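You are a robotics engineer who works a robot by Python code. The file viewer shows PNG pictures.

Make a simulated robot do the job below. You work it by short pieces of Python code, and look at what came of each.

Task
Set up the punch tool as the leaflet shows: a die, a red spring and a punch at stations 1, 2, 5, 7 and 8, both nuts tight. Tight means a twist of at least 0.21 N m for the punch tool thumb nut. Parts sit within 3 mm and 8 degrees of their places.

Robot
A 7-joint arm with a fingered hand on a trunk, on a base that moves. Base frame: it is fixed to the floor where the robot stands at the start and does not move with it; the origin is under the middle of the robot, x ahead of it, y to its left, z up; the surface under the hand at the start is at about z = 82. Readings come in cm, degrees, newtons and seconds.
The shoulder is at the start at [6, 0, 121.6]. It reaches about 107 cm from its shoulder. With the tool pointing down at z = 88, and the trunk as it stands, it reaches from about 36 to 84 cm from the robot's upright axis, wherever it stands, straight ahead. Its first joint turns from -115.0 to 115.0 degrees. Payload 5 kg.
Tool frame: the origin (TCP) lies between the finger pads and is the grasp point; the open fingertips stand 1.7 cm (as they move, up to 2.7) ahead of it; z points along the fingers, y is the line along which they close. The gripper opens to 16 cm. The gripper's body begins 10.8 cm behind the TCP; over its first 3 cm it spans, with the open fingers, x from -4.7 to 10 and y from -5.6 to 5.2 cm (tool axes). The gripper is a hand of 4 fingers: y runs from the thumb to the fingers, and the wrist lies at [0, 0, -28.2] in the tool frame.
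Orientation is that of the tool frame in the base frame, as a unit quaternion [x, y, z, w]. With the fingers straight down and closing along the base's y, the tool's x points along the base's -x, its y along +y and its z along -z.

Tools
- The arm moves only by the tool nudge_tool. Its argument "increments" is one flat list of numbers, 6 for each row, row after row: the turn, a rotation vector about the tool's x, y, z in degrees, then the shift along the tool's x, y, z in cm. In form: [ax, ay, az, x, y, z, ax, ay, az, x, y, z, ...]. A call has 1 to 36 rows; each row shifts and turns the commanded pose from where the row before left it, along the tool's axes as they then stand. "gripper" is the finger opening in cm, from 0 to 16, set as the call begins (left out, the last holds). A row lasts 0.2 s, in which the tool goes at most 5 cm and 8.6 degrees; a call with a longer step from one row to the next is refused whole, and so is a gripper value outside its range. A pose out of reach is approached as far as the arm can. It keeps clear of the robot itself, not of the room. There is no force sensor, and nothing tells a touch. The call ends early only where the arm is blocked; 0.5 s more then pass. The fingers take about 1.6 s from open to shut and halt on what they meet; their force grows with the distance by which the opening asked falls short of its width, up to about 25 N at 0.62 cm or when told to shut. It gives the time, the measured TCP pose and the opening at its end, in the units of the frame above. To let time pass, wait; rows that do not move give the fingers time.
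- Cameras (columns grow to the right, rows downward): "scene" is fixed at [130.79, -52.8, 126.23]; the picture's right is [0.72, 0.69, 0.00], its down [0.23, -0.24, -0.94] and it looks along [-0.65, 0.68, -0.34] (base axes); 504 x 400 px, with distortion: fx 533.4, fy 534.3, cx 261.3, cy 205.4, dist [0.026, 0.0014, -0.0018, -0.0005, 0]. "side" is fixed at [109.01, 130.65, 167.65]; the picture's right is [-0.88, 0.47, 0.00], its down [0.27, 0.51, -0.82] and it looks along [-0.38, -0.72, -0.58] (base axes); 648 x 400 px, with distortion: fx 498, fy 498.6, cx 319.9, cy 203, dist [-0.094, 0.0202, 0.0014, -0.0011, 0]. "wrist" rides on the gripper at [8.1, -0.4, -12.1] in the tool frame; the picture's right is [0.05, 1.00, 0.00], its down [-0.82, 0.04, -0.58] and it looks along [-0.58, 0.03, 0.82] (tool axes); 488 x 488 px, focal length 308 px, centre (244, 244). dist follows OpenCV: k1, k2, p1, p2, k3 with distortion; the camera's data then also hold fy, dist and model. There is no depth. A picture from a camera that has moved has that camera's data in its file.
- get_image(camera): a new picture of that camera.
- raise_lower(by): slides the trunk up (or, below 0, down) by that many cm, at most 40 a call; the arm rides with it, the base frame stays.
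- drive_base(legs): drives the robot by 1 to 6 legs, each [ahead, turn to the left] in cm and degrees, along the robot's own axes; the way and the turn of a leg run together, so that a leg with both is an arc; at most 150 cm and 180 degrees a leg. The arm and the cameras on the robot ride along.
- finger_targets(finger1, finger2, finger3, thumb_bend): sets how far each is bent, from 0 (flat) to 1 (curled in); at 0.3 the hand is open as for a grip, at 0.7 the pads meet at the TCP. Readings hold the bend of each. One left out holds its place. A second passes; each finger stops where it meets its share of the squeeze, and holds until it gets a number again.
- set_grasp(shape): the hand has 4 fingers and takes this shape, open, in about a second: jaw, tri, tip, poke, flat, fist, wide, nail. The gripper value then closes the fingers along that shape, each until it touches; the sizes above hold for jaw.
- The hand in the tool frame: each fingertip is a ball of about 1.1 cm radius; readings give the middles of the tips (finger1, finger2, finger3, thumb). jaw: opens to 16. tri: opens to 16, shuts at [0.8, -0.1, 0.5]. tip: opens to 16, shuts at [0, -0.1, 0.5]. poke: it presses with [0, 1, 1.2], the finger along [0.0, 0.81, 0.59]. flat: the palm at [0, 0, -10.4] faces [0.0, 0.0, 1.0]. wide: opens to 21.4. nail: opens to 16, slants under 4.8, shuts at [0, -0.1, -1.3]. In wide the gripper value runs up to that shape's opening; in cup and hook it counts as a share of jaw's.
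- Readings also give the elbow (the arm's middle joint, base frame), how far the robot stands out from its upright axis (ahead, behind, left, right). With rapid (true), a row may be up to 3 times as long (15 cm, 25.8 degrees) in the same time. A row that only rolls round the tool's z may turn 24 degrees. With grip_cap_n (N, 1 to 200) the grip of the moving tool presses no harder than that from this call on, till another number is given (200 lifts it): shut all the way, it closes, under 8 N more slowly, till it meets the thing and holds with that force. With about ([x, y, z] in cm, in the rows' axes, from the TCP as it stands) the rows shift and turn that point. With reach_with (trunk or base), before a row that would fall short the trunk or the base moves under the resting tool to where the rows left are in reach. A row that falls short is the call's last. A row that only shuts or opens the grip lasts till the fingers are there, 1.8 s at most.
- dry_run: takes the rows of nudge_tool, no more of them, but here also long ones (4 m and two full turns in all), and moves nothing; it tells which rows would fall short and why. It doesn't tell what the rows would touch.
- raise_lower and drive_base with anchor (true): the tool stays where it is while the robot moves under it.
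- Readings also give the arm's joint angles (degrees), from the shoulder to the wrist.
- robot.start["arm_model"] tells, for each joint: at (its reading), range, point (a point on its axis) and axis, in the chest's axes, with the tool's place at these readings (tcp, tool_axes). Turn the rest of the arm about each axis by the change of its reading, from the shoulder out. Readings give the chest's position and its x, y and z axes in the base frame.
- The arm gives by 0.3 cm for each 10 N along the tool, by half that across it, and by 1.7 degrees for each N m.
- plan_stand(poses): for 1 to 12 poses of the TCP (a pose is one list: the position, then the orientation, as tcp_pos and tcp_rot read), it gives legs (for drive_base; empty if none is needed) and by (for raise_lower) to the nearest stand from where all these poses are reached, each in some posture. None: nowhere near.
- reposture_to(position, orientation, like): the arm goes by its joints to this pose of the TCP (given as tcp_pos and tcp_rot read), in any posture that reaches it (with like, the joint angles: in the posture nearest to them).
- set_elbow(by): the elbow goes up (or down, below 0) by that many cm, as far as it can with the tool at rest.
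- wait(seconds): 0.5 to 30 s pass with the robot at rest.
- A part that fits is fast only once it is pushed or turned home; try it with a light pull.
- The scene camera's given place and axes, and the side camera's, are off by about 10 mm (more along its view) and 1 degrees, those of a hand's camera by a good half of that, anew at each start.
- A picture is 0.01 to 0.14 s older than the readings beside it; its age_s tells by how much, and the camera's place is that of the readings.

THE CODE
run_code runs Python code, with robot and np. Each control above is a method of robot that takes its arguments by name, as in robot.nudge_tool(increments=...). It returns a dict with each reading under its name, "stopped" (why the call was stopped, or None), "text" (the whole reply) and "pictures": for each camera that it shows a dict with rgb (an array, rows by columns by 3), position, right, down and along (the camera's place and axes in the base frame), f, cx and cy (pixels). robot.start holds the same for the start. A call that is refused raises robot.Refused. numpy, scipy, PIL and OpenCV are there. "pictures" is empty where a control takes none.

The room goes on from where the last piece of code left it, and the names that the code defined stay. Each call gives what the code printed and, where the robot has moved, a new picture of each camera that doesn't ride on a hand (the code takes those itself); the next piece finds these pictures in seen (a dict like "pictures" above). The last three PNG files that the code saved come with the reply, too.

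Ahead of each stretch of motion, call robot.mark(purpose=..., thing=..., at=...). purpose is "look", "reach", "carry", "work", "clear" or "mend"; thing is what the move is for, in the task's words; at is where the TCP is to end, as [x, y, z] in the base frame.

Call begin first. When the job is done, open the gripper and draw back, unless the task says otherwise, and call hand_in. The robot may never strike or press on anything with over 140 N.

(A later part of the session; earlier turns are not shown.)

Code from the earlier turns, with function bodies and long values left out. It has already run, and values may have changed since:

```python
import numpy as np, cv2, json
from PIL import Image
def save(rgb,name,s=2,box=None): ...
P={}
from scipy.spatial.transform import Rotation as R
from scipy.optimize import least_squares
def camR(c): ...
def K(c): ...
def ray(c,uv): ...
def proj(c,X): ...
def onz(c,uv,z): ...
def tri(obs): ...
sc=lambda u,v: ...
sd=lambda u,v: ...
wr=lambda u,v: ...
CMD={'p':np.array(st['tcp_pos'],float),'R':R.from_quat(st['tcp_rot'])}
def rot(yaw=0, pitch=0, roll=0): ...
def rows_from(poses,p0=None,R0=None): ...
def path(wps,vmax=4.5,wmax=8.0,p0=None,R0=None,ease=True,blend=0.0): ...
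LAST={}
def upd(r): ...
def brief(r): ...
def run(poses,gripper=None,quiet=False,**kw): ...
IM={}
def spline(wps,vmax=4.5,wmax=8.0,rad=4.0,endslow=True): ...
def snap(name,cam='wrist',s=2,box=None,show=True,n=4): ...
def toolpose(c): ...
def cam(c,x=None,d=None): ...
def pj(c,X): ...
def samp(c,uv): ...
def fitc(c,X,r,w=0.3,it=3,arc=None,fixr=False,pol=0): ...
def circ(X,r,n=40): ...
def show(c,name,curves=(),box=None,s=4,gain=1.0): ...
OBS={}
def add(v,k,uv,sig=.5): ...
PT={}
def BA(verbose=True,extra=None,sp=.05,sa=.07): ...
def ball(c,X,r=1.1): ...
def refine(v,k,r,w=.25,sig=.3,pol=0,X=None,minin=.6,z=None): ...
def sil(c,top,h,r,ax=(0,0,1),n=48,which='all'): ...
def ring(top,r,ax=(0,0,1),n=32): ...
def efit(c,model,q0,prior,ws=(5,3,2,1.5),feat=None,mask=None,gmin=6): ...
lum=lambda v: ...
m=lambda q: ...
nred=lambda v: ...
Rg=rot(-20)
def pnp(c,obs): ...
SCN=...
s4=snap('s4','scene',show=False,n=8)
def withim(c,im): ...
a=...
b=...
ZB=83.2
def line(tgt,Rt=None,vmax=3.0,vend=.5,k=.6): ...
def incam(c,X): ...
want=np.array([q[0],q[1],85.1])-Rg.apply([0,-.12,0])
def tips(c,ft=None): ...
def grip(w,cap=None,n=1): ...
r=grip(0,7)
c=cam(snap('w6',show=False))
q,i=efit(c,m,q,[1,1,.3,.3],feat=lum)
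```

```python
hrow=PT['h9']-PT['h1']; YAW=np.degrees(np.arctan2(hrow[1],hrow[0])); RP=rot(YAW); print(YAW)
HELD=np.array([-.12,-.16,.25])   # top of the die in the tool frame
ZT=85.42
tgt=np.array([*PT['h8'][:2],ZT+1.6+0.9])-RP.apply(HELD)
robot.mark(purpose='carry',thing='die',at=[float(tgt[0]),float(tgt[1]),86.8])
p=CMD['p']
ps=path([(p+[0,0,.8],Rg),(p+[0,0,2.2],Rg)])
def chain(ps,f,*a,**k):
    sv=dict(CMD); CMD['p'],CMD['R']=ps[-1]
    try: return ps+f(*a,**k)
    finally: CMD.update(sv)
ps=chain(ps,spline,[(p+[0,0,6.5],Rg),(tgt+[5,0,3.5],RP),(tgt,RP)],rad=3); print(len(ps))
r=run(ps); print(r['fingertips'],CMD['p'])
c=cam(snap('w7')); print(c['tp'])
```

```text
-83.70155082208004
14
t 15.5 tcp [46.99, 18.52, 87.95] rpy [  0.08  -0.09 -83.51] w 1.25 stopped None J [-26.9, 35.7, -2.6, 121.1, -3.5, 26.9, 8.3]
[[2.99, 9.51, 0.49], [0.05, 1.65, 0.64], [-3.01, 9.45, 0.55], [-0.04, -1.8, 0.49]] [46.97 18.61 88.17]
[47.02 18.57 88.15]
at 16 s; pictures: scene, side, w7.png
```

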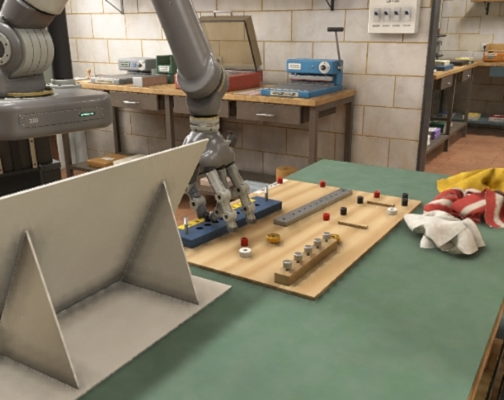

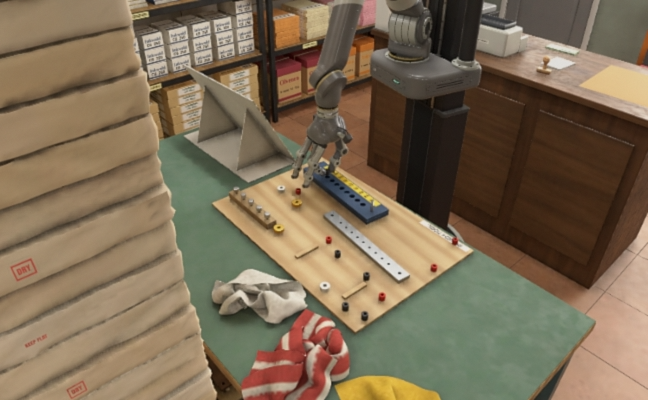

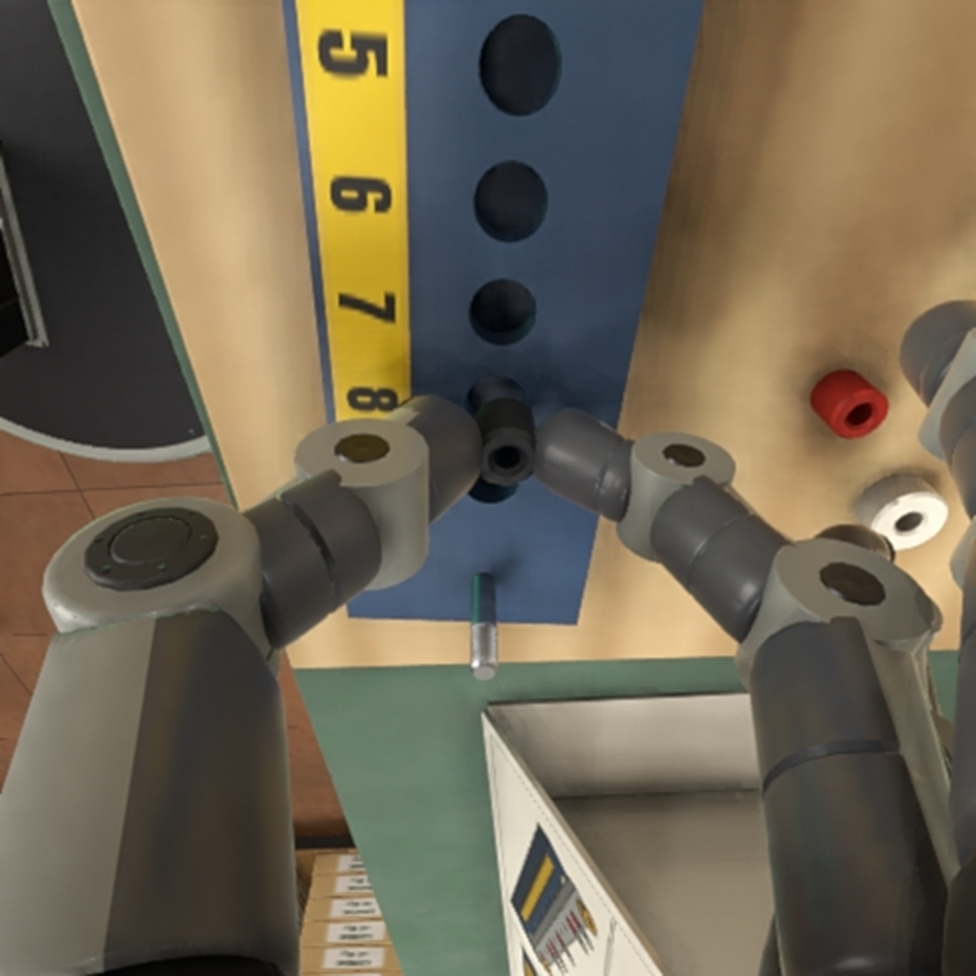

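```python
print(LAST['bend'])
for k,p in dict(sR=(484,672),red5=(859,414),wh2=(909,521)).items(): add('w7',k,wr(*p),.7)
add('w5','die5',(170+505/6-.5,170+353/6-.5),.7); add('w5','cFR',(170+402/6-.5,170+572/6-.5),1)
cv=[refine('w7','h%d'%i,.8,pol=1) for i in (5,6,7)]+[refine('w7','red5',.33,.12,pol=1),refine('w7','wh2',.4,.12,pol=1),refine('w7','sR',.25,.12,pol=-1)]
refine('w5','p5',.73,.2,sig=.4); refine('w5','die5',.3,.1,pol=1)
BA()
c=cam('w7')
show(c,'a.png',cv+[circ(PT['h8'],.8),circ(PT['h9'],.8),sil(c,c['tp']+c['tR'].apply(HELD),1.6,.75)[0]],(200,130,310,270),8,2.2);
```

```text
[0.27, 0.68, 0.27, 0.67]
w7 h5 [45.83 25.92 85.39] r 0.827 med 0.004 in 0.99 
w7 h6 [46.1  23.45 85.41] r 0.825 med 0.004 in 1.00 
w7 h7 [46.38 20.97 85.42] r 0.826 med 0.005 in 1.00 
w7 red5 [56.99 19.51 84.78] r 0.338 med 0.014 in 0.75 
w7 wh2 [60.79 16.   84.58] r 0.409 med 0.007 in 1.00 
w7 sR [47.38 11.98 89.07] r 0.297 med 0.005 in 0.97 
w5 p5 [74.44 13.29 86.87] r 0.665 med 0.015 in 0.68 
w5 die5 [78.6  13.71 84.87] r 0.317 med 0.005 in 0.76 
cal [-0.359, -0.502, 0.081, -0.475, 0.002, -0.022, 0.001] sd [0.08 0.1  0.4  0.14 0.15 0.12 0.1 ]
w0 rms 0.09 d [-0.02  0.01 -0.01  0.02  0.02  0.01] []
w1 rms 0.38 d [ 0.03  0.    0.02 -0.   -0.02  0.03] []
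w3 rms 0.21 d [-0.05  0.02  0.    0.01  0.03 -0.02] []
w4 rms 0.24 d [ 0.04 -0.04  0.01 -0.    0.   -0.  ] []
w5 rms 0.41 d [-0.04  0.02 -0.02 -0.   -0.01 -0.  ] []
w7 rms 0.04 d [ 0.04 -0.02 -0.   -0.   -0.02 -0.02] []
bR [54.37 35.19 84.41] [0.23 0.11 0.52]
cFR [81.49 12.14 83.5 ] [0.22 0.13 0.52]
cNR [40.86  3.47 82.72] [0.12 0.17 0.45]
die5 [78.55 13.86 84.82] [0.13 0.1  0.47]
h1 [44.9  35.89 85.28] [0.1  0.08 0.43]
h2 [45.18 33.41 85.3 ] [0.1  0.07 0.43]
h3 [45.44 30.93 85.32] [0.1  0.07 0.43]
h4 [45.73 28.46 85.3 ] [0.1  0.07 0.43]
h5 [46.   25.98 85.32] [0.08 0.06 0.41]
h6 [46.27 23.49 85.33] [0.07 0.06 0.41]
h7 [46.55 21.01 85.34] [0.07 0.06 0.41]
h8 [46.83 18.54 85.35] [0.08 0.06 0.41]
h9 [47.1  16.06 85.36] [0.08 0.07 0.41]
lab [33.95 48.01 83.15] [0.14 0.18 0.54]
nut1 [60.36 25.01 84.68] [0.09 0.06 0.42]
nut2 [69.68 33.43 84.79] [0.39 0.12 0.56]
p1 [71.42 29.17 86.37] [0.24 0.07 0.58]
p2 [72.06 25.22 86.67] [0.24 0.07 0.56]
p3 [72.91 21.24 86.56] [0.23 0.11 0.54]
p4 [73.53 17.38 86.85] [0.07 0.08 0.43]
p5 [74.26 13.54 87.22] [0.1  0.11 0.48]
red5 [57.2  19.53 84.68] [0.08 0.06 0.41]
sL [44.43 39.89 88.77] [0.14 0.11 0.47]
sR [47.54 12.13 89.11] [0.08 0.1  0.41]
wh2 [61.05 15.98 84.43] [0.09 0.07 0.42]
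at 16 s; pictures: a.png
```

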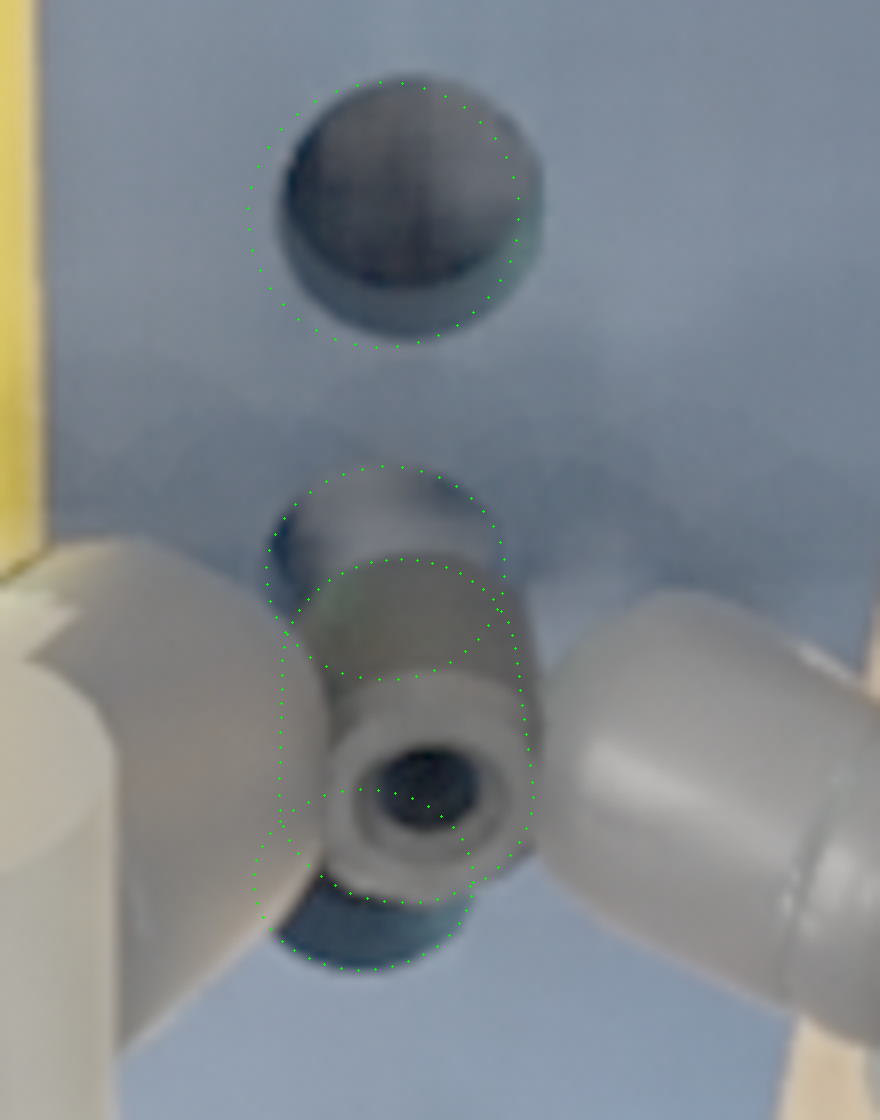

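```python
def edges(c,model,q,w=2,feat=None,mask=None,gmin=6):
    X,N,T=model(q); uv=pj(c,X); t=pj(c,X+.01*T)-uv; t/=np.linalg.norm(t,axis=1)[:,None]; nn=np.c_[t[:,1],-t[:,0]]
    nn*=np.sign(((pj(c,X+.01*N)-uv)*nn).sum(1))[:,None]
    ss=np.linspace(-w,w,int(w*16)+1); v=samp(c,uv[:,None]+nn[:,None]*ss[None,:,None])
    g=np.linalg.norm(np.gradient(v,ss,axis=1),axis=2) if feat is None else np.gradient(feat(v),ss,axis=1)
    j=np.argmax(g,1); gm=g[np.arange(len(j)),j]; ok=(j>0)&(j<len(ss)-1)&(gm>gmin)
    return uv+nn*ss[j][:,None],nn,ok
cs=[cam(v) for v in ['w3','w4','w5']]; E=[]
for c in cs:
    mm=lambda q,c=c:sil(c,[q[0],q[1],ZB+q[2]],q[2],q[3])
    q,i=efit(c,mm,[78.6,13.8,1.55,.78],[1,1,.3,.3],feat=lum); print(q); E.append(edges(c,mm,q,feat=lum))
def f(q): return np.concatenate([(((pj(c,sil(c,q[:3],q[3],q[4])[0])-e)*nn).sum(1)+q[5])[ok] for c,(e,nn,ok) in zip(cs,E)])
s=least_squares(f,[78.6,13.8,84.75,1.55,.8,0],loss='soft_l1',f_scale=.3); print(s.x,np.std(s.fun))
print('in tool, w5',incam(cs[2],s.x[:3]))
for v in ['w5','w6','w7']:
    c=cam(v); X=c['tp']+c['tR'].apply([-.1,-.02,.4]); Y,rr,md,inl=fitc(c,X,.3,.12,pol=1); print(v,pj(c,Y),rr,incam(c,Y))
```

```text
[78.68 13.72  1.5   0.77]
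[78.6  13.84  1.51  0.78]
[78.63 13.85  1.53  0.79]
[78.49 13.87 84.97  1.5   0.79 -0.31] 0.21509672746219552
in tool, w5 [ 0.06 -0.03  0.06]
w5 [[253.45 227.85]] 0.3225456626370261 [-0.12 -0.    0.4 ]
w6 [[252.57 227.81]] 0.3243255022961859 [-0.12 -0.05  0.4 ]
w7 [[253.01 228.11]] 0.3164120273248521 [-0.14 -0.02  0.4 ]
at 16 s; pictures: none, as the robot has not moved
```

```python
ZT=85.34; ZB=83.28; HD=1.53
c=cam('w7'); HELD=np.array([-.06,-.05,.2]); bot=c['tp']+c['tR'].apply(HELD+[0,0,HD]); print(bot,PT['h8'])
d=PT['h8']-bot; d[2]=ZT-bot[2]; p=CMD['p']+d; print(d)
back=RP.apply([.55,0,0])
r=run([(p+[0,0,.45]+back*.3,RP),(p+[0,0,.2]+back*.2,RP),(p,RP),(p+[0,0,-.12],RP),(p+[0,0,-.25],RP)]); print(CMD['p'],r['fingertips'])
c=cam(snap('w8',show=False)); print(c['tp'])
def locate(v,feats,verbose=True):
    """re-fit the view's pose on known circles: feats = [(name,r,pol)]"""
    for it in range(2):
        c=cam(v); O=[]
        for k,r_,pol in feats:
            uv=pj(c,PT[k])[0]
            if not(20<uv[0]<468 and 12<uv[1]<470): continue
            Y,rr,md,inl=fitc(c,PT[k],r_,min(.25,r_*.6),pol=pol)
            if inl>.65 and abs(rr-r_)<.07: O.append((k,pj(c,Y)[0]))
        if not O: print('no features'); return cam(v)
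        X=np.array([PT[k] for k,u in O]); U=np.array([u for k,u in O])
        s=least_squares(lambda d:np.r_[(pj(cam(v,d=d),X)-U).ravel()/.2,d/np.array([.08,.08,.08,.06,.06,.06])],np.zeros(6),loss='soft_l1',f_scale=2); IM[v]['d']=s.x
    if verbose: print('locate',[k for k,u in O],s.x,'res %.2f'%np.abs(s.fun[:-6]*.2).max())
    return cam(v)
c=locate('w8',[('h%d'%i,.825,1) for i in (5,6,7)]+[('wh2',.41,1),('sR',.3,-1)]); print(c['tp'])
X=c['tp']+c['tR'].apply([-.1,-.02,.4]); Y,rr,md,inl=fitc(c,X,.3,.12,pol=1); print(pj(c,Y),rr,incam(c,Y))
show(c,'a.png',[circ(PT['h8'],.825),circ(PT['h7'],.825)],(200,130,310,270),8,2.2);
s=snap('s8','scene',9,(165,180,265,250),n=6)
```

```text
[47.02 18.49 86.42] [46.83 18.54 85.35]
[-0.2   0.05 -1.08]
t 16.7 tcp [46.77, 18.74, 87.04] rpy [  0.     0.   -83.51] w 1.25 stopped None J [-26.8, 37.1, -2.4, 120.9, -3.0, 25.6, 8.6]
[46.77 18.66 86.84] [[2.99, 9.51, 0.49], [0.05, 1.65, 0.64], [-3.01, 9.45, 0.55], [-0.04, -1.8, 0.49]]
[46.97 18.54 87.02]
locate ['h5', 'h6', 'h7', 'wh2', 'sR'] [-0.04  0.07  0.07  0.    0.04  0.  ] res 0.13
[46.93 18.61 87.09]
[[253.03 227.97]] 0.3231810169802202 [-0.13 -0.02  0.4 ]
at 17 s; pictures: scene, side, a.png, s8.png
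```

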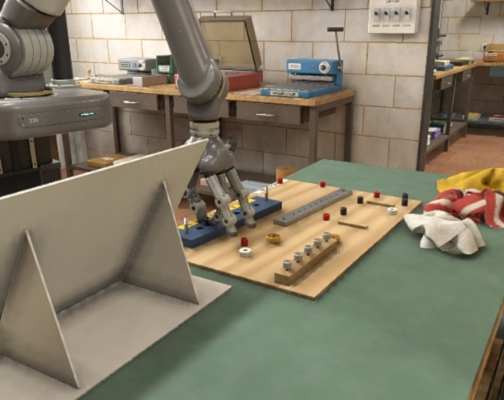

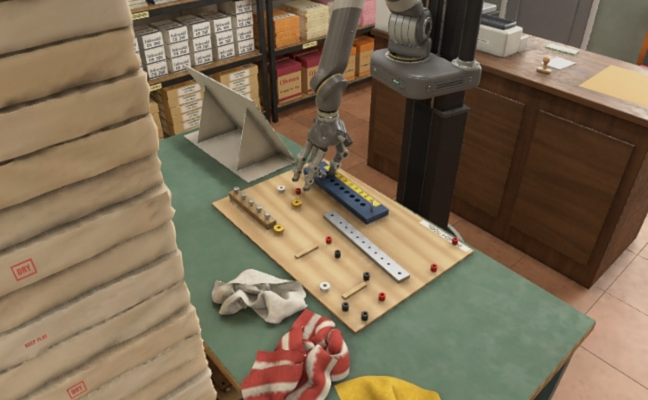

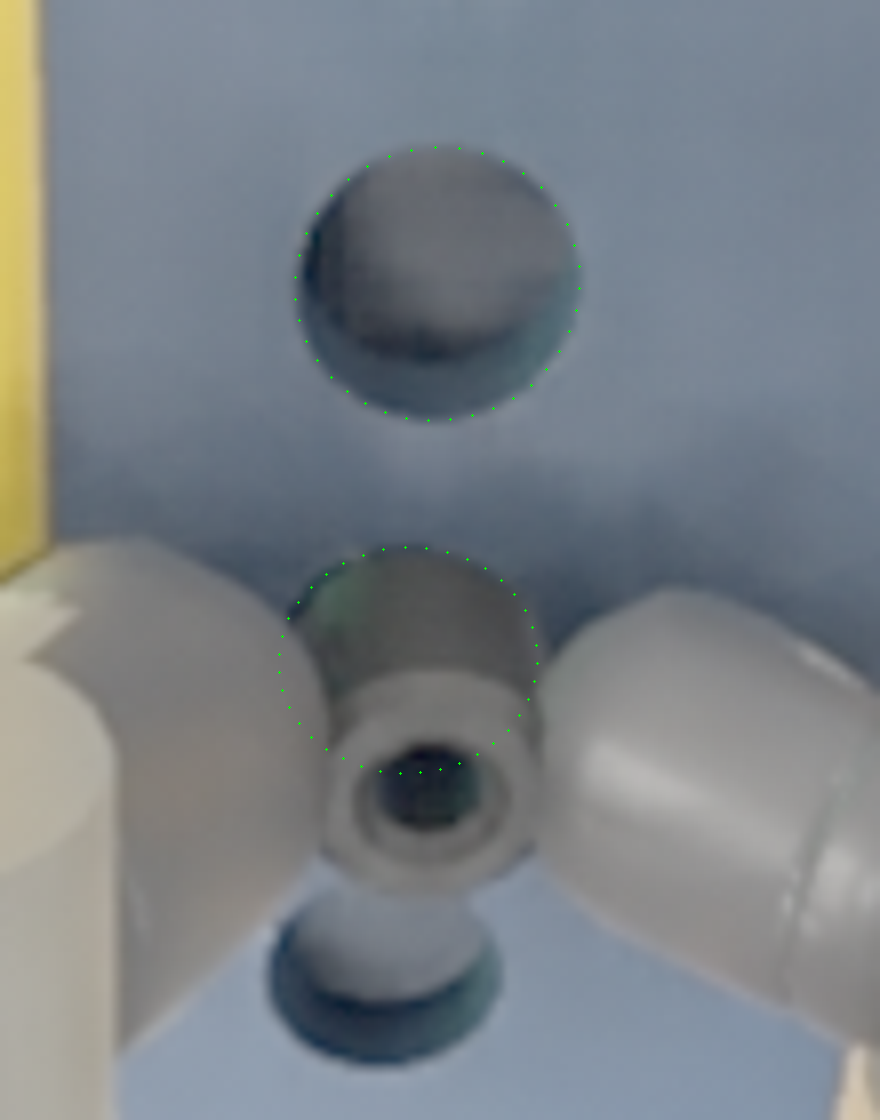

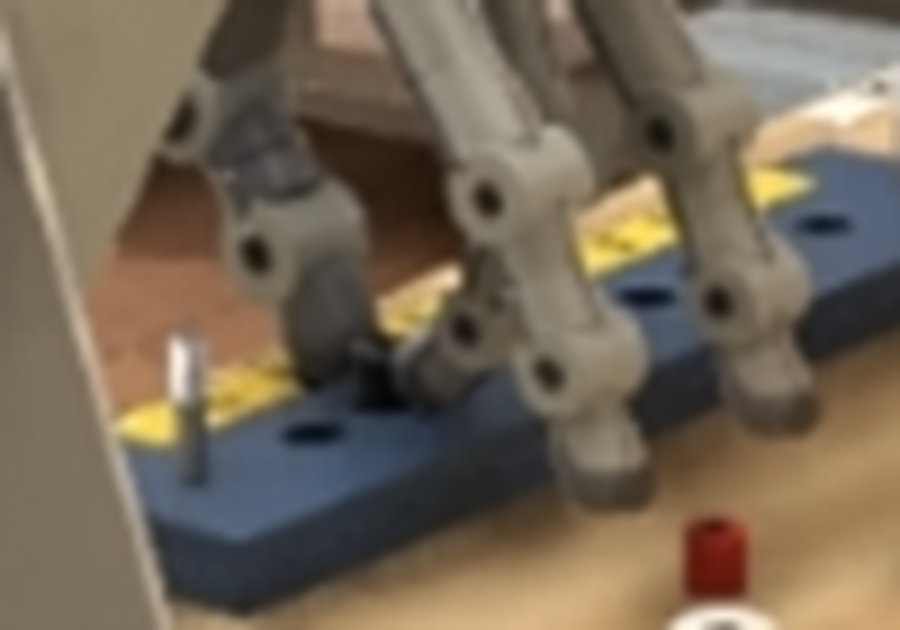

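```python
p=CMD['p']
r=run([(p+[0.02,0,.18],RP)]*4,gripper=2.4); print(r['fingertips'],r['bend'])
c=cam(snap('w9',show=False)); print(c['tp'])
c=locate('w9',[('h%d'%i,.825,1) for i in (5,6,7)]+[('wh2',.41,1),('sR',.3,-1)]); print(c['tp'])
show(c,'a.png',[circ(PT['h8'],.825),circ(PT['h7'],.825)],(200,130,310,270),8,2.2);
s=snap('s9','scene',9,(165,180,265,250),n=6)
```

```text
t 17.7 tcp [46.96, 18.62, 86.91] rpy [  0.08  -0.09 -83.51] w 2.29 stopped None J [-26.8, 37.1, -2.4, 120.8, -3.0, 25.6, 8.5]
[[2.99, 9.51, 0.49], [-0.02, 2.2, 0.66], [-3.01, 9.45, 0.55], [-0.02, -2.38, 0.33]] [0.27, 0.65, 0.27, 0.64]
[47.02 18.65 86.92]
locate ['h5', 'h6', 'h7', 'wh2', 'sR'] [-0.   -0.09  0.17  0.    0.04  0.02] res 0.15
[47.01 18.56 87.09]
at 18 s; pictures: scene, side, a.png, s9.png
```

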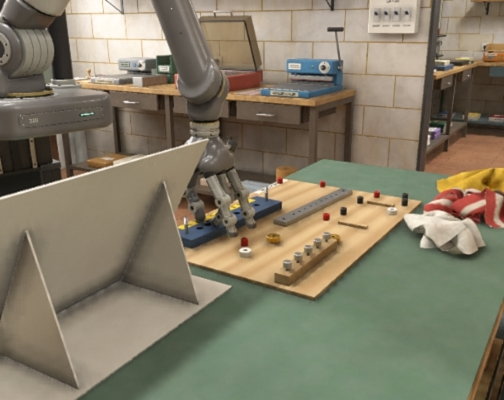

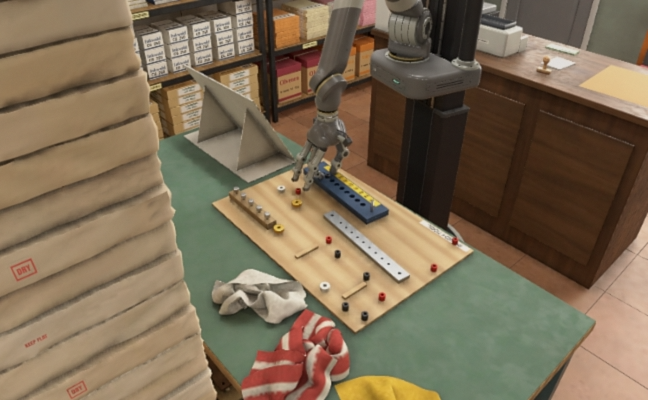

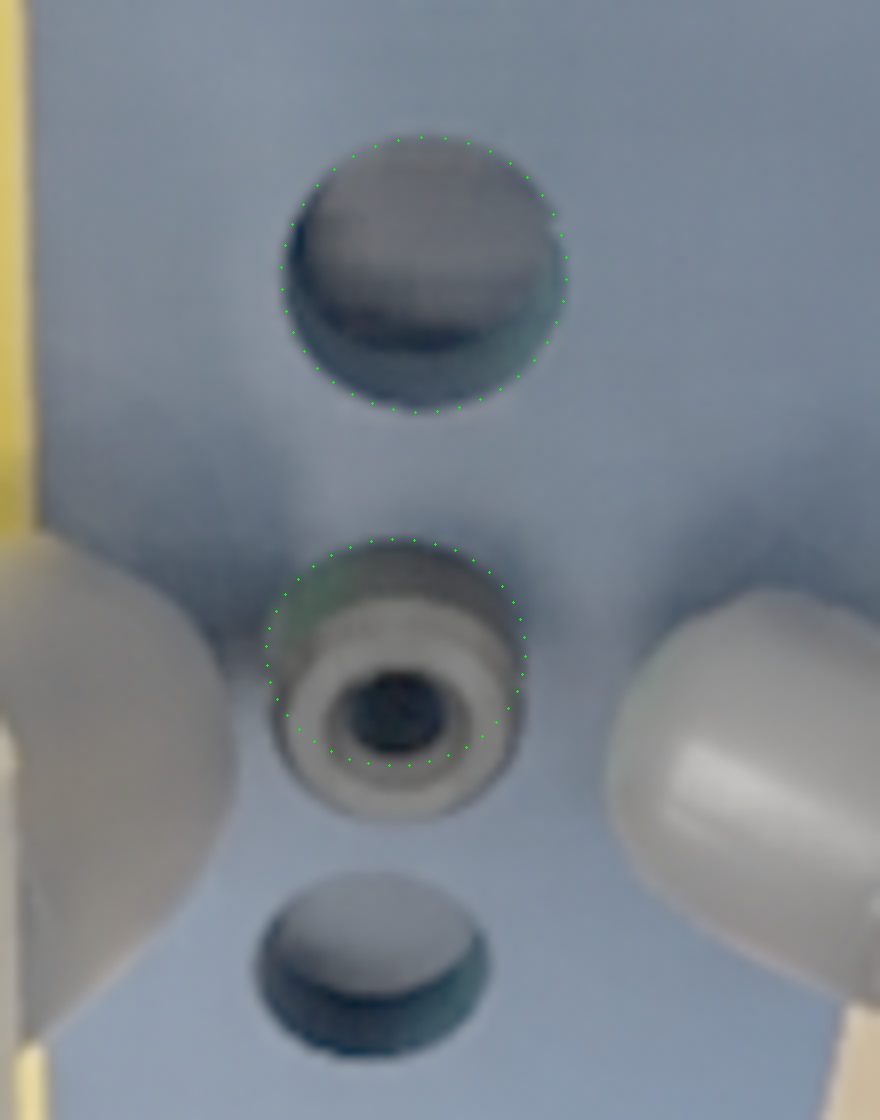

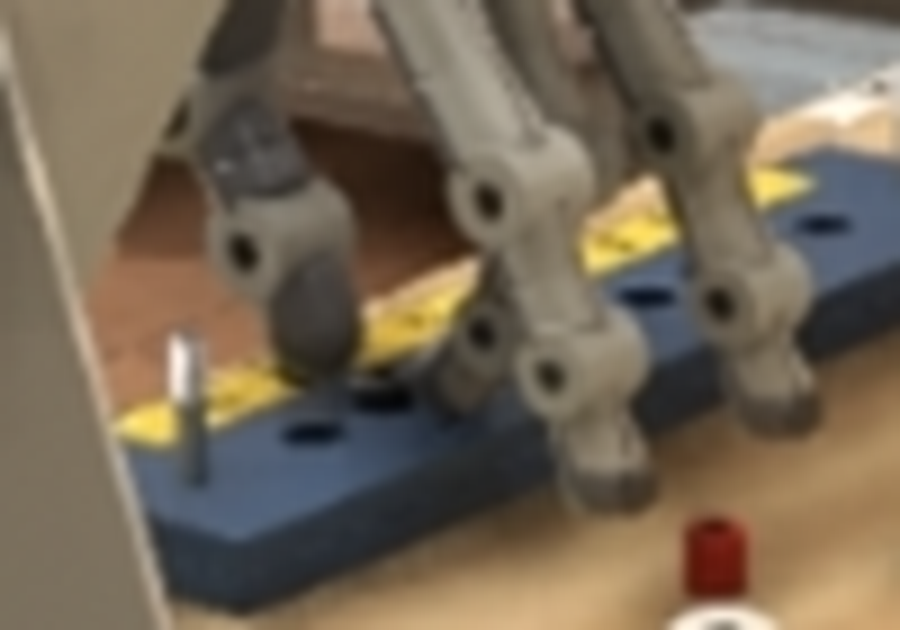

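```python
def seat(c,k,r=.8,h0=.7):
    mm=lambda q:ring([q[0],q[1],q[2]],.47)
    X=PT[k].copy(); X[2]=ZT+h0-.15; Y,rr,md,inl=fitc(c,X,.31,.14,pol=1); u=pj(c,Y)[0]; d=ray(c,u)
    t=((PT[k]-c['position'])[:2]@d[:2])/(d[:2]@d[:2]); Z=c['position']+t*d
    return Z[2]-ZT,np.linalg.norm((Z-PT[k])[:2]),rr,inl
c=cam('w9'); print('hole ring above base, off axis',seat(c,'h8'))
mm=lambda q:tuple(a[10:23] for a in ring([PT['h9'][0],PT['h9'][1],ZT-q[0]],.825))
for k in ['h7','h9']:
    far=PT[k]+RP.apply([-.825,0,0]); zz=np.linspace(0,1.4,29); print(k,np.round(lum(samp(c,pj(c,np.array([far-[0,0,z] for z in zz])))),0).astype(int))
c=cam('w0'); OBJ={}
for k,p,h,ft in [('d1',(510,557),HD,lum),('d2',(619,545),HD,lum),('d3',(660,616),HD,lum),('d4',(709,601),HD,lum),('r1',(686,241),1.35,nred),('r2',(720,392),1.35,nred),('r3',(694,550),1.35,nred),('r4',(448,549),1.35,nred),('r5',(183,516),1.35,nred)]:
    X=onz(c,wr(*p),ZB+h/2); q,i=efit(c,lambda q:sil(c,[q[0],q[1],ZB+h],h,q[2]),[X[0],X[1],.76],[1,1,.1],feat=ft,ws=(3,2,1.5)); OBJ[k]=np.array([q[0],q[1],ZB+h]); print(k,q,i['med'])
OBJ['s1']=onz(c,wr(585,622),ZB+1.15); OBJ['s2']=PT['wh2']; OBJ['n1']=PT['nut1']; OBJ['n2']=PT['nut2']; print(OBJ)
print('sticks',[onz(c,wr(*p),ZB+.4) for p in [(450,573),(462,622),(634,553),(634,604)]])
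print('bar',[onz(c,wr(*p),84.3) for p in [(353,499),(669,484),(333,484),(337,514),(691,464),(690,498)]])
print('counter',onz(P['side'],(588.7,288),0),onz(P['side'],(367,165),0))
save(c['rgb'],'a.png',6,(200,220,390,325))
```

```text
hole ring above base, off axis (np.float64(0.7124380237903694), np.float64(0.010840763069877765), np.float64(0.3348226106440373), 0.6527777777777778)
h7 [40 29 22 19 19 20 20 20 19 19 19 19 19 19 19 18 17 14 11  9  7  6  6  7  8  9 10 11 13]
h9 [59 35 15  8 10 11 10  9  9  9  8  7  6  5  4  7 13 23 30 32 32 32 33 35 38 41 43 46 48]
d1 [61.01 49.63  0.72] 0.12
d2 [58.89 59.96  0.74] 0.13
d3 [68.27 65.97  0.7 ] 0.13
d4 [65.91 70.35  0.71] 0.12
r1 [31.24 59.71  0.76] 0.12
r2 [42.6  65.2   0.74] 0.12
r3 [59.26 67.21  0.73] 0.11
r4 [60.26 43.68  0.73] 0.12
r5 [57.31 19.47  0.73] 0.12
{'d1': array([61.01, 49.63, 84.81]), 'd2': array([58.89, 59.96, 84.81]), 'd3': array([68.27, 65.97, 84.81]), 'd4': array([65.91, 70.35, 84.81]), 'r1': array([31.24, 59.71, 84.63]), 'r2': array([42.6 , 65.2 , 84.63]), 'r3': array([59.26, 67.21, 84.63]), 'r4': array([60.26, 43.68, 84.63]), 'r5': array([57.31, 19.47, 84.63]), 's1': array([69.2 , 58.1 , 84.43]), 's2': array([61.05, 15.98, 84.43]), 'n1': array([60.36, 25.01, 84.68]), 'n2': array([69.68, 33.43, 84.79])}
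sticks [array([63.61, 43.93, 83.68]), array([70.59, 45.32, 83.68]), array([60.18, 61.68, 83.68]), array([67.11, 63.01, 83.68])]
bar [array([54.46, 35.16, 84.3 ]), array([51.52, 63.01, 84.3 ]), array([52.91, 33.54, 84.3 ]), array([56.23, 33.59, 84.3 ]), array([49.35, 64.44, 84.3 ]), array([52.94, 65.24, 84.3 ])]
counter [-83.38  45.48   0.  ] [ -49.84 -100.9     0.  ]
at 18 s; pictures: a.png
```

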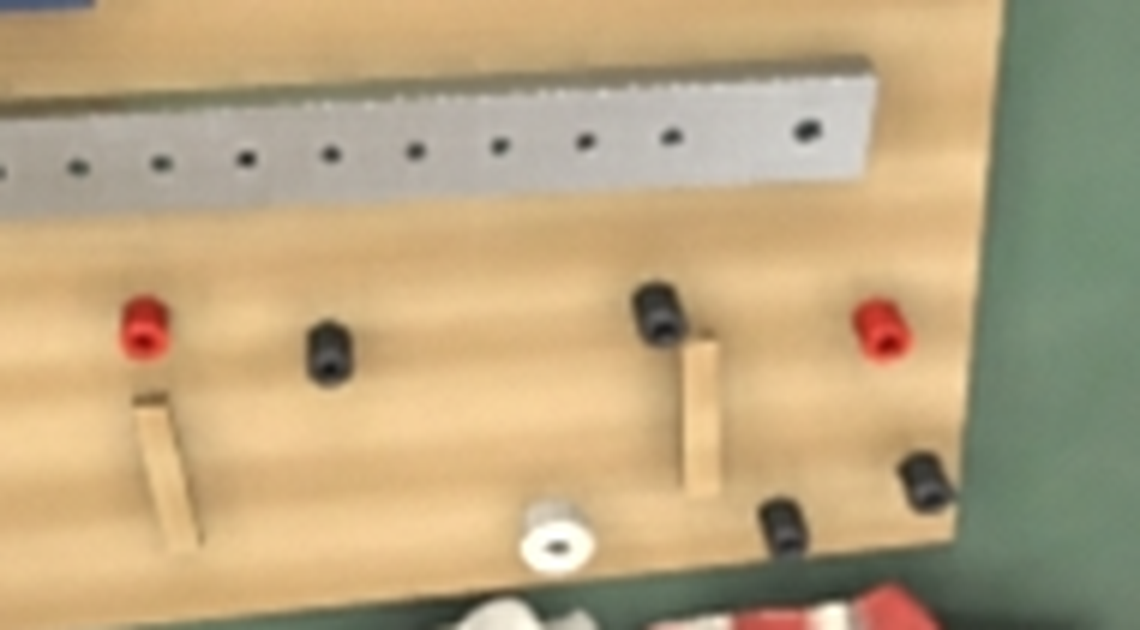

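```python
S_=pnp(P['side'],[(PT[k],sd(*p)) for k,p in dict(h1=(691,258),h2=(669,241),h3=(648,224),h4=(627,208),h5=(606,192),h6=(587,177),h7=(568,162),h8=(549,147),h9=(530,133),sL=(732,242),sR=(501,74),bR=(569,301),p1=(308,294),p4=(214,218),wh2=(365,191),nut1=(426,249),nut2=(354,350)).items()]+[(OBJ[k]-[0,0,.75],sd(*p)) for k,p in dict(r1=(1060,404),r2=(976,511),r3=(768,627),d4=(698,704),d3=(621,666),d5=(0,0)).items() if k in OBJ])
print('cloths',[onz(S_,p,84)[:2] for p in [(307,307),(303,285),(250,270),(212,290),(275,323),(307,309),(335,325),(350,360),(338,382),(380,375),(420,385),(440,398)]])
robot.mark(purpose='reach',thing='die',at=[61.0,49.6,85.3])
p=CMD['p']; R1=rot(-70)
ps=spline([(p+[0,0,6],RP),((57,45,95),R1)],endslow=False)
r=run(ps,gripper=3.0); print(r['bend'])
r=upd(robot.drive_base(legs=[[0,91],[25,0],[0,-46]],anchor=True)); print(r['text'])
c=snap('w10')
```

```text
pnp [ 0.19  0.67 -0.89 -0.13 -0.14  0.03] [[-0.0, -0.1], [0.1, -0.1], [0.0, 0.0], [0.0, 0.1], [0.2, 0.2], [0.0, 0.1], [-0.1, 0.1], [-0.1, 0.2], [0.0, 0.1], [-0.4, 0.5], [0.0, -0.9], [-0.0, -0.1], [-0.6, 2.0], [-0.2, -0.0], [0.2, -0.1], [0.2, -0.7], [0.5, -0.7], [-0.1, -0.1], [0.0, -0.1], [-0.0, 0.0], [0.2, -0.0], [-0.0, 0.2]]
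cloths [array([75.75, 62.09]), array([73.45, 55.49]), array([82.49, 44.85]), array([92.83, 47.01]), array([83.93, 62.96]), array([76.02, 62.62]), array([72.82, 69.56]), array([74.65, 78.91]), array([79.31, 82.23]), array([71.33, 84.77]), array([65.86, 90.39]), array([64.29, 94.52])]
t 19.8 tcp [57.21, 44.74, 95.0] rpy [  0.04  -0.25 -70.05] w 3.05 stopped None J [-42.4, 52.8, -2.2, 71.1, -16.1, 65.9, 2.2]
[0.01, 0.63, 0.01, 0.62]
t: 45.1
tcp_pos: [57.23, 45.02, 95.15]
tcp_rot: [0.572, 0.821, 0.0, 0.002]
gripper_width: 3.05
shape: tip
bend: [0.01, 0.63, 0.01, 0.62]
fingertips: [[2.95, 12.44, -1.42], [-0.06, 2.47, 0.66], [-3.0, 12.37, -1.45], [-0.01, -2.79, 0.33]]
joint angles: [22.1, 38.3, -11.1, 100.1, -2.9, 49.5, -25.1]
elbow: [28.38, 40.14, 149.84]
trunk travel left (down, up): [-82.5, 16.5]
robot x, y, heading: [-0.95, 25.49, 46.4]
stands out: [68.6, 30.2, 34.5, 38.5]
chest position: [-1.01, 25.52, 121.59]
chest axes: [[0.6888, 0.725, -0.0001], [-0.725, 0.6888, 0.0], [0.0001, 0.0, 1.0]]
at 45 s; pictures: scene, side, w10.png
```

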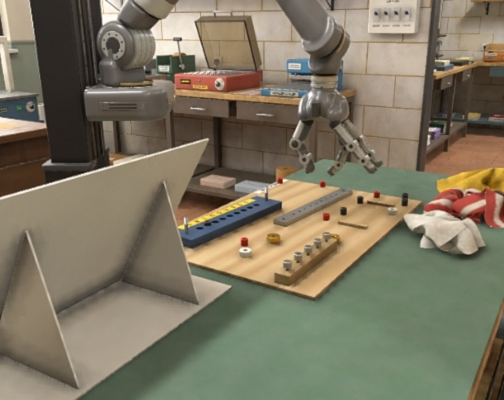

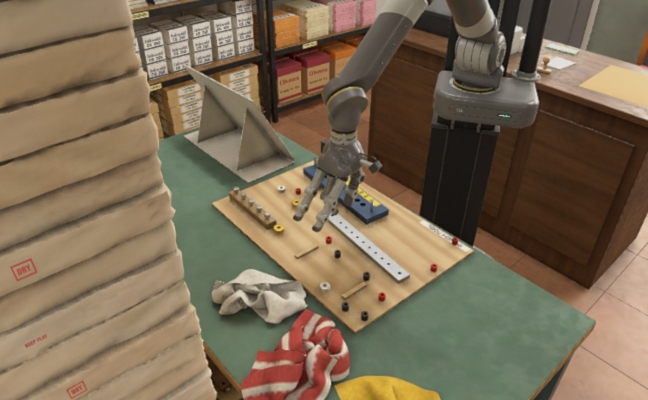

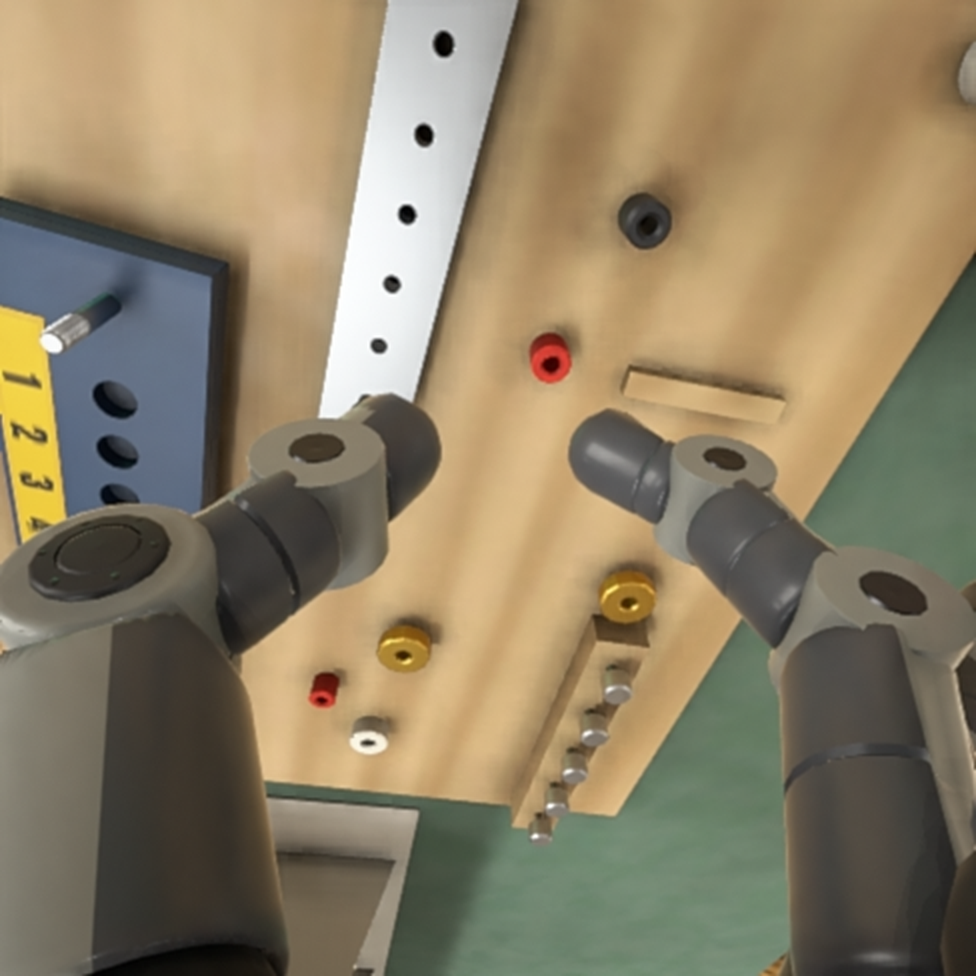

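```python
import re
def _ft(row):
    t=robot.dry_run(increments=row)['text']; return np.array(json.loads(re.search(r'base frame\): (\[\[.*\]\])',t).group(1))).mean(0)
def sync():
    L=100.; a=[_ft([0,0,0]+list(map(float,s*L*np.eye(3)[i]))) for i in range(3) for s in (1,-1)]
    A=np.array([(a[2*i]-a[2*i+1])/(2*L) for i in range(3)]).T; Rr=R.from_matrix(A)
    p=np.mean(a,0)-Rr.apply(np.mean(LAST['fingertips'],0))
    print('sync',p-CMD['p'],(Rr*CMD['R'].inv()).as_rotvec(degrees=True)); CMD['p'],CMD['R']=p,Rr
sync()
for k,p in dict(sL=(51,343),nut1=(404,655),nut2=(629,603),wh2=(368,742),red5=(321,700),cFR=(614,816),d1=(648,224),r4=(550,364)).items(): add('w10',k,wr(*p),.7)
for i,p in zip((2,3,4,5,6),[(378,346),(392,284),(407,214),(424,135),(444,44)]): add('w10','b%d'%i,wr(*p),.5)
for i,p in zip((2,3,4,5,6),[(161,163),(246,159),(331,154),(416,151),(500,146)]): add('w0','b%d'%i,(200+(p[0])/6-.5,220+p[1]/6-.5),.5)
for i,p in zip((1,2,3,4,5),[(732,420),(764,415),(797,410),(830,406),(864,401)]): add('w1','b%d'%i,wr(*p),.6)
add('w0','d1',(200+331/6-.5,220+368/6-.5),.8); add('w0','r4',(200+143/6-.5,220+341/6-.5),.7); add('w1','r4',wr(773,481),.7)
for i in (1,2,3): refine('w10','h%d'%i,.82,pol=1,minin=.8)
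print([ (i,onz(cam('w10'),OBS['w10','b%d'%i][0],84.3),onz(cam('w0'),OBS['w0','b%d'%i][0],84.3)) for i in (2,6)],onz(cam('w1'),OBS['w1','b2'][0],84.3))
```

```text
sync [0.2  0.08 0.06] [-0.09 -0.06  0.27]
w10 h1 [44.74 35.94 85.28] r 0.819 med 0.009 in 1.00 
w10 h2 [45.02 33.45 85.3 ] r 0.811 med 0.008 in 1.00 
w10 h3 [45.3  30.96 85.32] r 0.808 med 0.009 in 0.88 
[(2, array([53.58, 41.68, 84.3 ]), array([53.48, 44.06, 84.3 ])), (6, array([52.53, 51.66, 84.3 ]), array([52.39, 54.02, 84.3 ]))] [53.75 41.65 84.3 ]
at 45 s; pictures: scene, side
```

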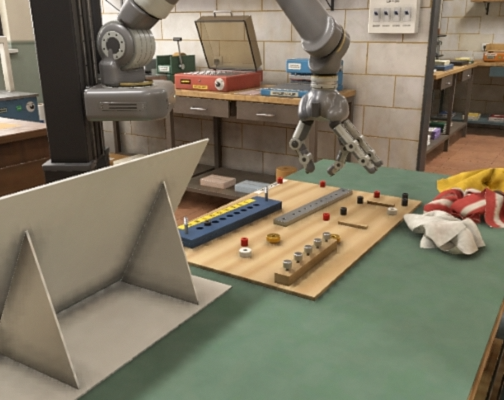

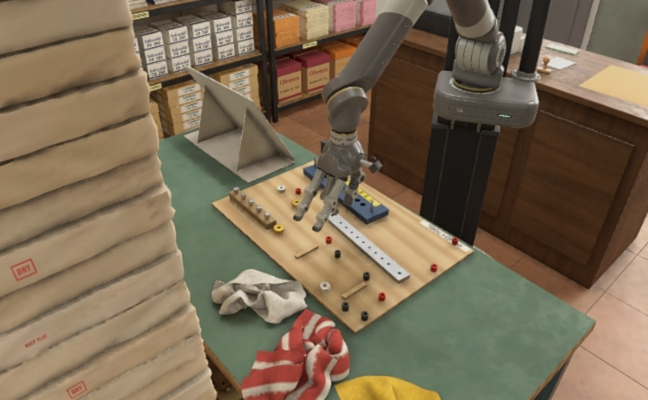

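```python
for i,p in zip(range(2,10),[(77,167),(161,163),(246,159),(331,154),(416,151),(500,146),(586,141),(672,136)]): add('w0','b%d'%i,(200+p[0]/6-.5,220+p[1]/6-.5),.5)
for k in ['cNR']:
    for v in ['w1','w3']: OBS.pop((v,k),None)
BA(sp=.08,sa=.06)
ZT=np.mean([PT['h%d'%i][2] for i in range(1,10)]); print('ZT',ZT)
# obstacles: (a,b,radius,top)
def obst():
    O={}
    for k,X in OBJ.items(): O[k]=(X[:2],X[:2],{'d':.8,'r':.78,'s':1.2,'n':1.5,'p':.78}[k[0]],X[2])
    O.update(FIX); return O
A=np.array
FIX={'st1':(A([63.9,44.0]),A([70.3,45.3]),.5,83.8),'st2':(A([60.5,61.7]),A([66.8,63.0]),.5,83.8),'bar':(A([54.5,35.1]),A([51.5,63.0]),2.0,84.35),
 'rack':(A([71.3,30.0]),A([74.4,12.5]),1.9,85.3),'base':(A([43.9,38.3]),A([46.7,13.4]),4.2,ZT),'sL':(PT['sL'][:2],PT['sL'][:2],.4,89.1),'sR':(PT['sR'][:2],PT['sR'][:2],.4,89.1),
 'cl1':(A([79,56]),A([88,52]),7,89),'cl2':(A([80,68]),A([83,78]),7.5,90),'cl3':(A([70,92]),A([80,92]),7,88)}
for i in range(1,6): OBJ['p%d'%i]=A([*PT['p%d'%i][:2],86.85])
def handpts(w):
    h=(w+2.2)/2; P_=[]
    for a,b,r in [((0,h-.15,.6),(0,h+2.1,-1.1),1.15),((0,h+2.1,-1.1),(0,h+3.5,-5),1.4),((0,-h-.15,.45),(0,-h-1.4,-2),1.2),((0,-h-1.4,-2),(0,-h-3.4,-6),1.7)]+[((x,12.5,-1.5),(x,9.5,.5),1.15) for x in (3,-3)]:
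        P_+=[(*(A(a)+(A(b)-A(a))*t),r) for t in (0,.25,.5,.75,1)]
    return A(P_)
def clear(p,Rr,w,skip=()):
    H=handpts(w); X=p+Rr.apply(H[:,:3]); best=(99,'')
    for k,(a,b,r,z) in obst().items():
        if k in skip: continue
        ab=b-a; t=np.clip(((X[:,:2]-a)@ab)/max(ab@ab,1e-9),0,1); dh=np.maximum(np.linalg.norm(X[:,:2]-a-t[:,None]*ab,axis=1)-r,0)
        d=(np.hypot(dh,np.maximum(X[:,2]-z,0))-H[:,3]).min()
        if d<best[0]: best=(round(float(d),1),k)
    return best
for k in ['d1','d2','d3','d4']:
    print(k,[(y,)+clear(OBJ[k]+[0,0,.5],rot(y),3.0,[k]) for y in range(-130,41,10)])
```

```text
cal [-0.392, -0.496, 0.051, -0.477, 0.096, -0.108, -0.005] sd [0.09 0.1  0.4  0.15 0.14 0.12 0.1 ]
w0 rms 0.15 d [-0.04  0.01  0.01  0.01  0.01  0.01] []
w1 rms 0.27 d [ 0.04 -0.01  0.05 -0.01 -0.01  0.03] []
w10 rms 0.18 d [ 0.05 -0.07 -0.06  0.01 -0.01 -0.01] []
w3 rms 0.12 d [-0.08  0.06 -0.    0.    0.02 -0.01] []
w4 rms 0.24 d [ 0.06 -0.04  0.02 -0.    0.   -0.  ] []
w5 rms 0.40 d [-0.05  0.03 -0.02 -0.   -0.   -0.  ] []
w7 rms 0.05 d [ 0.02  0.01 -0.    0.   -0.01 -0.02] []
b2 [53.65 41.66 84.36] [0.09 0.09 0.43]
b3 [53.4  44.15 84.33] [0.1  0.09 0.43]
b4 [53.13 46.64 84.34] [0.1  0.09 0.43]
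b5 [52.85 49.12 84.35] [0.1  0.09 0.44]
b6 [52.59 51.6  84.36] [0.1  0.1  0.45]
bR [54.34 35.23 84.41] [0.23 0.12 0.51]
cFR [81.57 12.14 83.42] [0.16 0.12 0.46]
d1 [60.78 49.7  84.85] [0.17 0.1  0.56]
die5 [78.64 13.87 84.69] [0.14 0.1  0.46]
h1 [44.85 35.92 85.31] [0.08 0.08 0.41]
h2 [45.13 33.44 85.33] [0.08 0.08 0.41]
h3 [45.41 30.96 85.33] [0.08 0.08 0.41]
h4 [45.7  28.49 85.32] [0.1  0.08 0.42]
h5 [45.98 26.   85.32] [0.08 0.07 0.41]
h6 [46.26 23.52 85.35] [0.08 0.07 0.41]
h7 [46.54 21.04 85.36] [0.08 0.07 0.41]
h8 [46.82 18.56 85.36] [0.08 0.08 0.41]
h9 [47.1  16.08 85.37] [0.08 0.08 0.41]
lab [33.88 48.03 83.2 ] [0.14 0.19 0.53]
nut1 [60.35 25.06 84.65] [0.09 0.07 0.42]
nut2 [69.75 33.5  84.7 ] [0.15 0.12 0.44]
p1 [71.44 29.24 86.31] [0.24 0.08 0.57]
p2 [72.08 25.28 86.63] [0.24 0.08 0.55]
p3 [72.92 21.29 86.53] [0.24 0.12 0.53]
p4 [73.58 17.41 86.78] [0.08 0.09 0.43]
p5 [74.32 13.53 87.08] [0.11 0.11 0.48]
r4 [60.09 43.71 84.59] [0.12 0.1  0.44]
red5 [57.19 19.58 84.71] [0.08 0.07 0.41]
sL [44.35 39.86 88.92] [0.09 0.1  0.41]
sR [47.54 12.15 89.12] [0.08 0.11 0.41]
wh2 [61.05 16.03 84.45] [0.09 0.08 0.42]
ZT 85.33937790915894
d1 [(-130, -0.1, 'st1'), (-120, 0.8, 'st1'), (-110, 0.2, 'st1'), (-100, -0.5, 'cl1'), (-90, -1.1, 'cl1'), (-80, -1.1, 'cl1'), (-70, -1.0, 'cl1'), (-60, -1.1, 'cl1'), (-50, -1.1, 'cl1'), (-40, -0.4, 'cl1'), (-30, -0.3, 's1'), (-20, -0.1, 's1'), (-10, -1.0, 'd2'), (0, -0.7, 'd2'), (10, 0.8, 'd2'), (20, -0.3, 'd2'), (30, -1.1, 'd2'), (40, -0.7, 'bar')]
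d2 [(-130, -0.0, 's1'), (-120, -0.8, 's1'), (-110, -0.7, 's1'), (-100, 0.3, 'cl1'), (-90, -0.7, 's1'), (-80, -0.8, 's1'), (-70, -0.6, 'd3'), (-60, -0.2, 'st2'), (-50, -0.2, 'st2'), (-40, -0.8, 'd3'), (-30, -0.2, 'st2'), (-20, -0.1, 'st2'), (-10, 0.1, 'st2'), (0, 0.4, 'st2'), (10, 0.7, 'st2'), (20, 0.9, 'r3'), (30, 0.6, 'bar'), (40, -0.5, 'bar')]
d3 [(-130, -1.1, 'cl2'), (-120, -1.1, 'cl2'), (-110, -1.4, 'cl2'), (-100, -1.4, 'cl2'), (-90, -1.4, 'cl2'), (-80, -1.4, 'cl2'), (-70, -1.4, 'cl2'), (-60, -1.4, 'cl2'), (-50, -1.4, 'cl2'), (-40, -1.1, 'cl2'), (-30, -1.1, 'cl2'), (-20, -1.1, 'cl2'), (-10, -0.0, 'st2'), (0, 0.2, 'st2'), (10, 0.2, 'd4'), (20, -0.1, 'd4'), (30, -0.2, 'd4'), (40, -0.0, 'd4')]
d4 [(-130, -1.1, 'cl2'), (-120, -1.1, 'cl2'), (-110, -1.1, 'cl2'), (-100, -1.1, 'cl2'), (-90, -1.1, 'cl2'), (-80, -1.1, 'cl2'), (-70, -1.1, 'cl2'), (-60, -1.1, 'cl2'), (-50, -1.1, 'cl2'), (-40, -1.1, 'cl2'), (-30, -0.3, 'cl2'), (-20, 1.1, 'cl3'), (-10, 1.3, 'd3'), (0, 0.8, 'd3'), (10, 0.4, 'd3'), (20, 0.2, 'd3'), (30, 0.1, 'd3'), (40, 0.2, 'd3')]
at 45 s; pictures: none, as the robot has not moved
```

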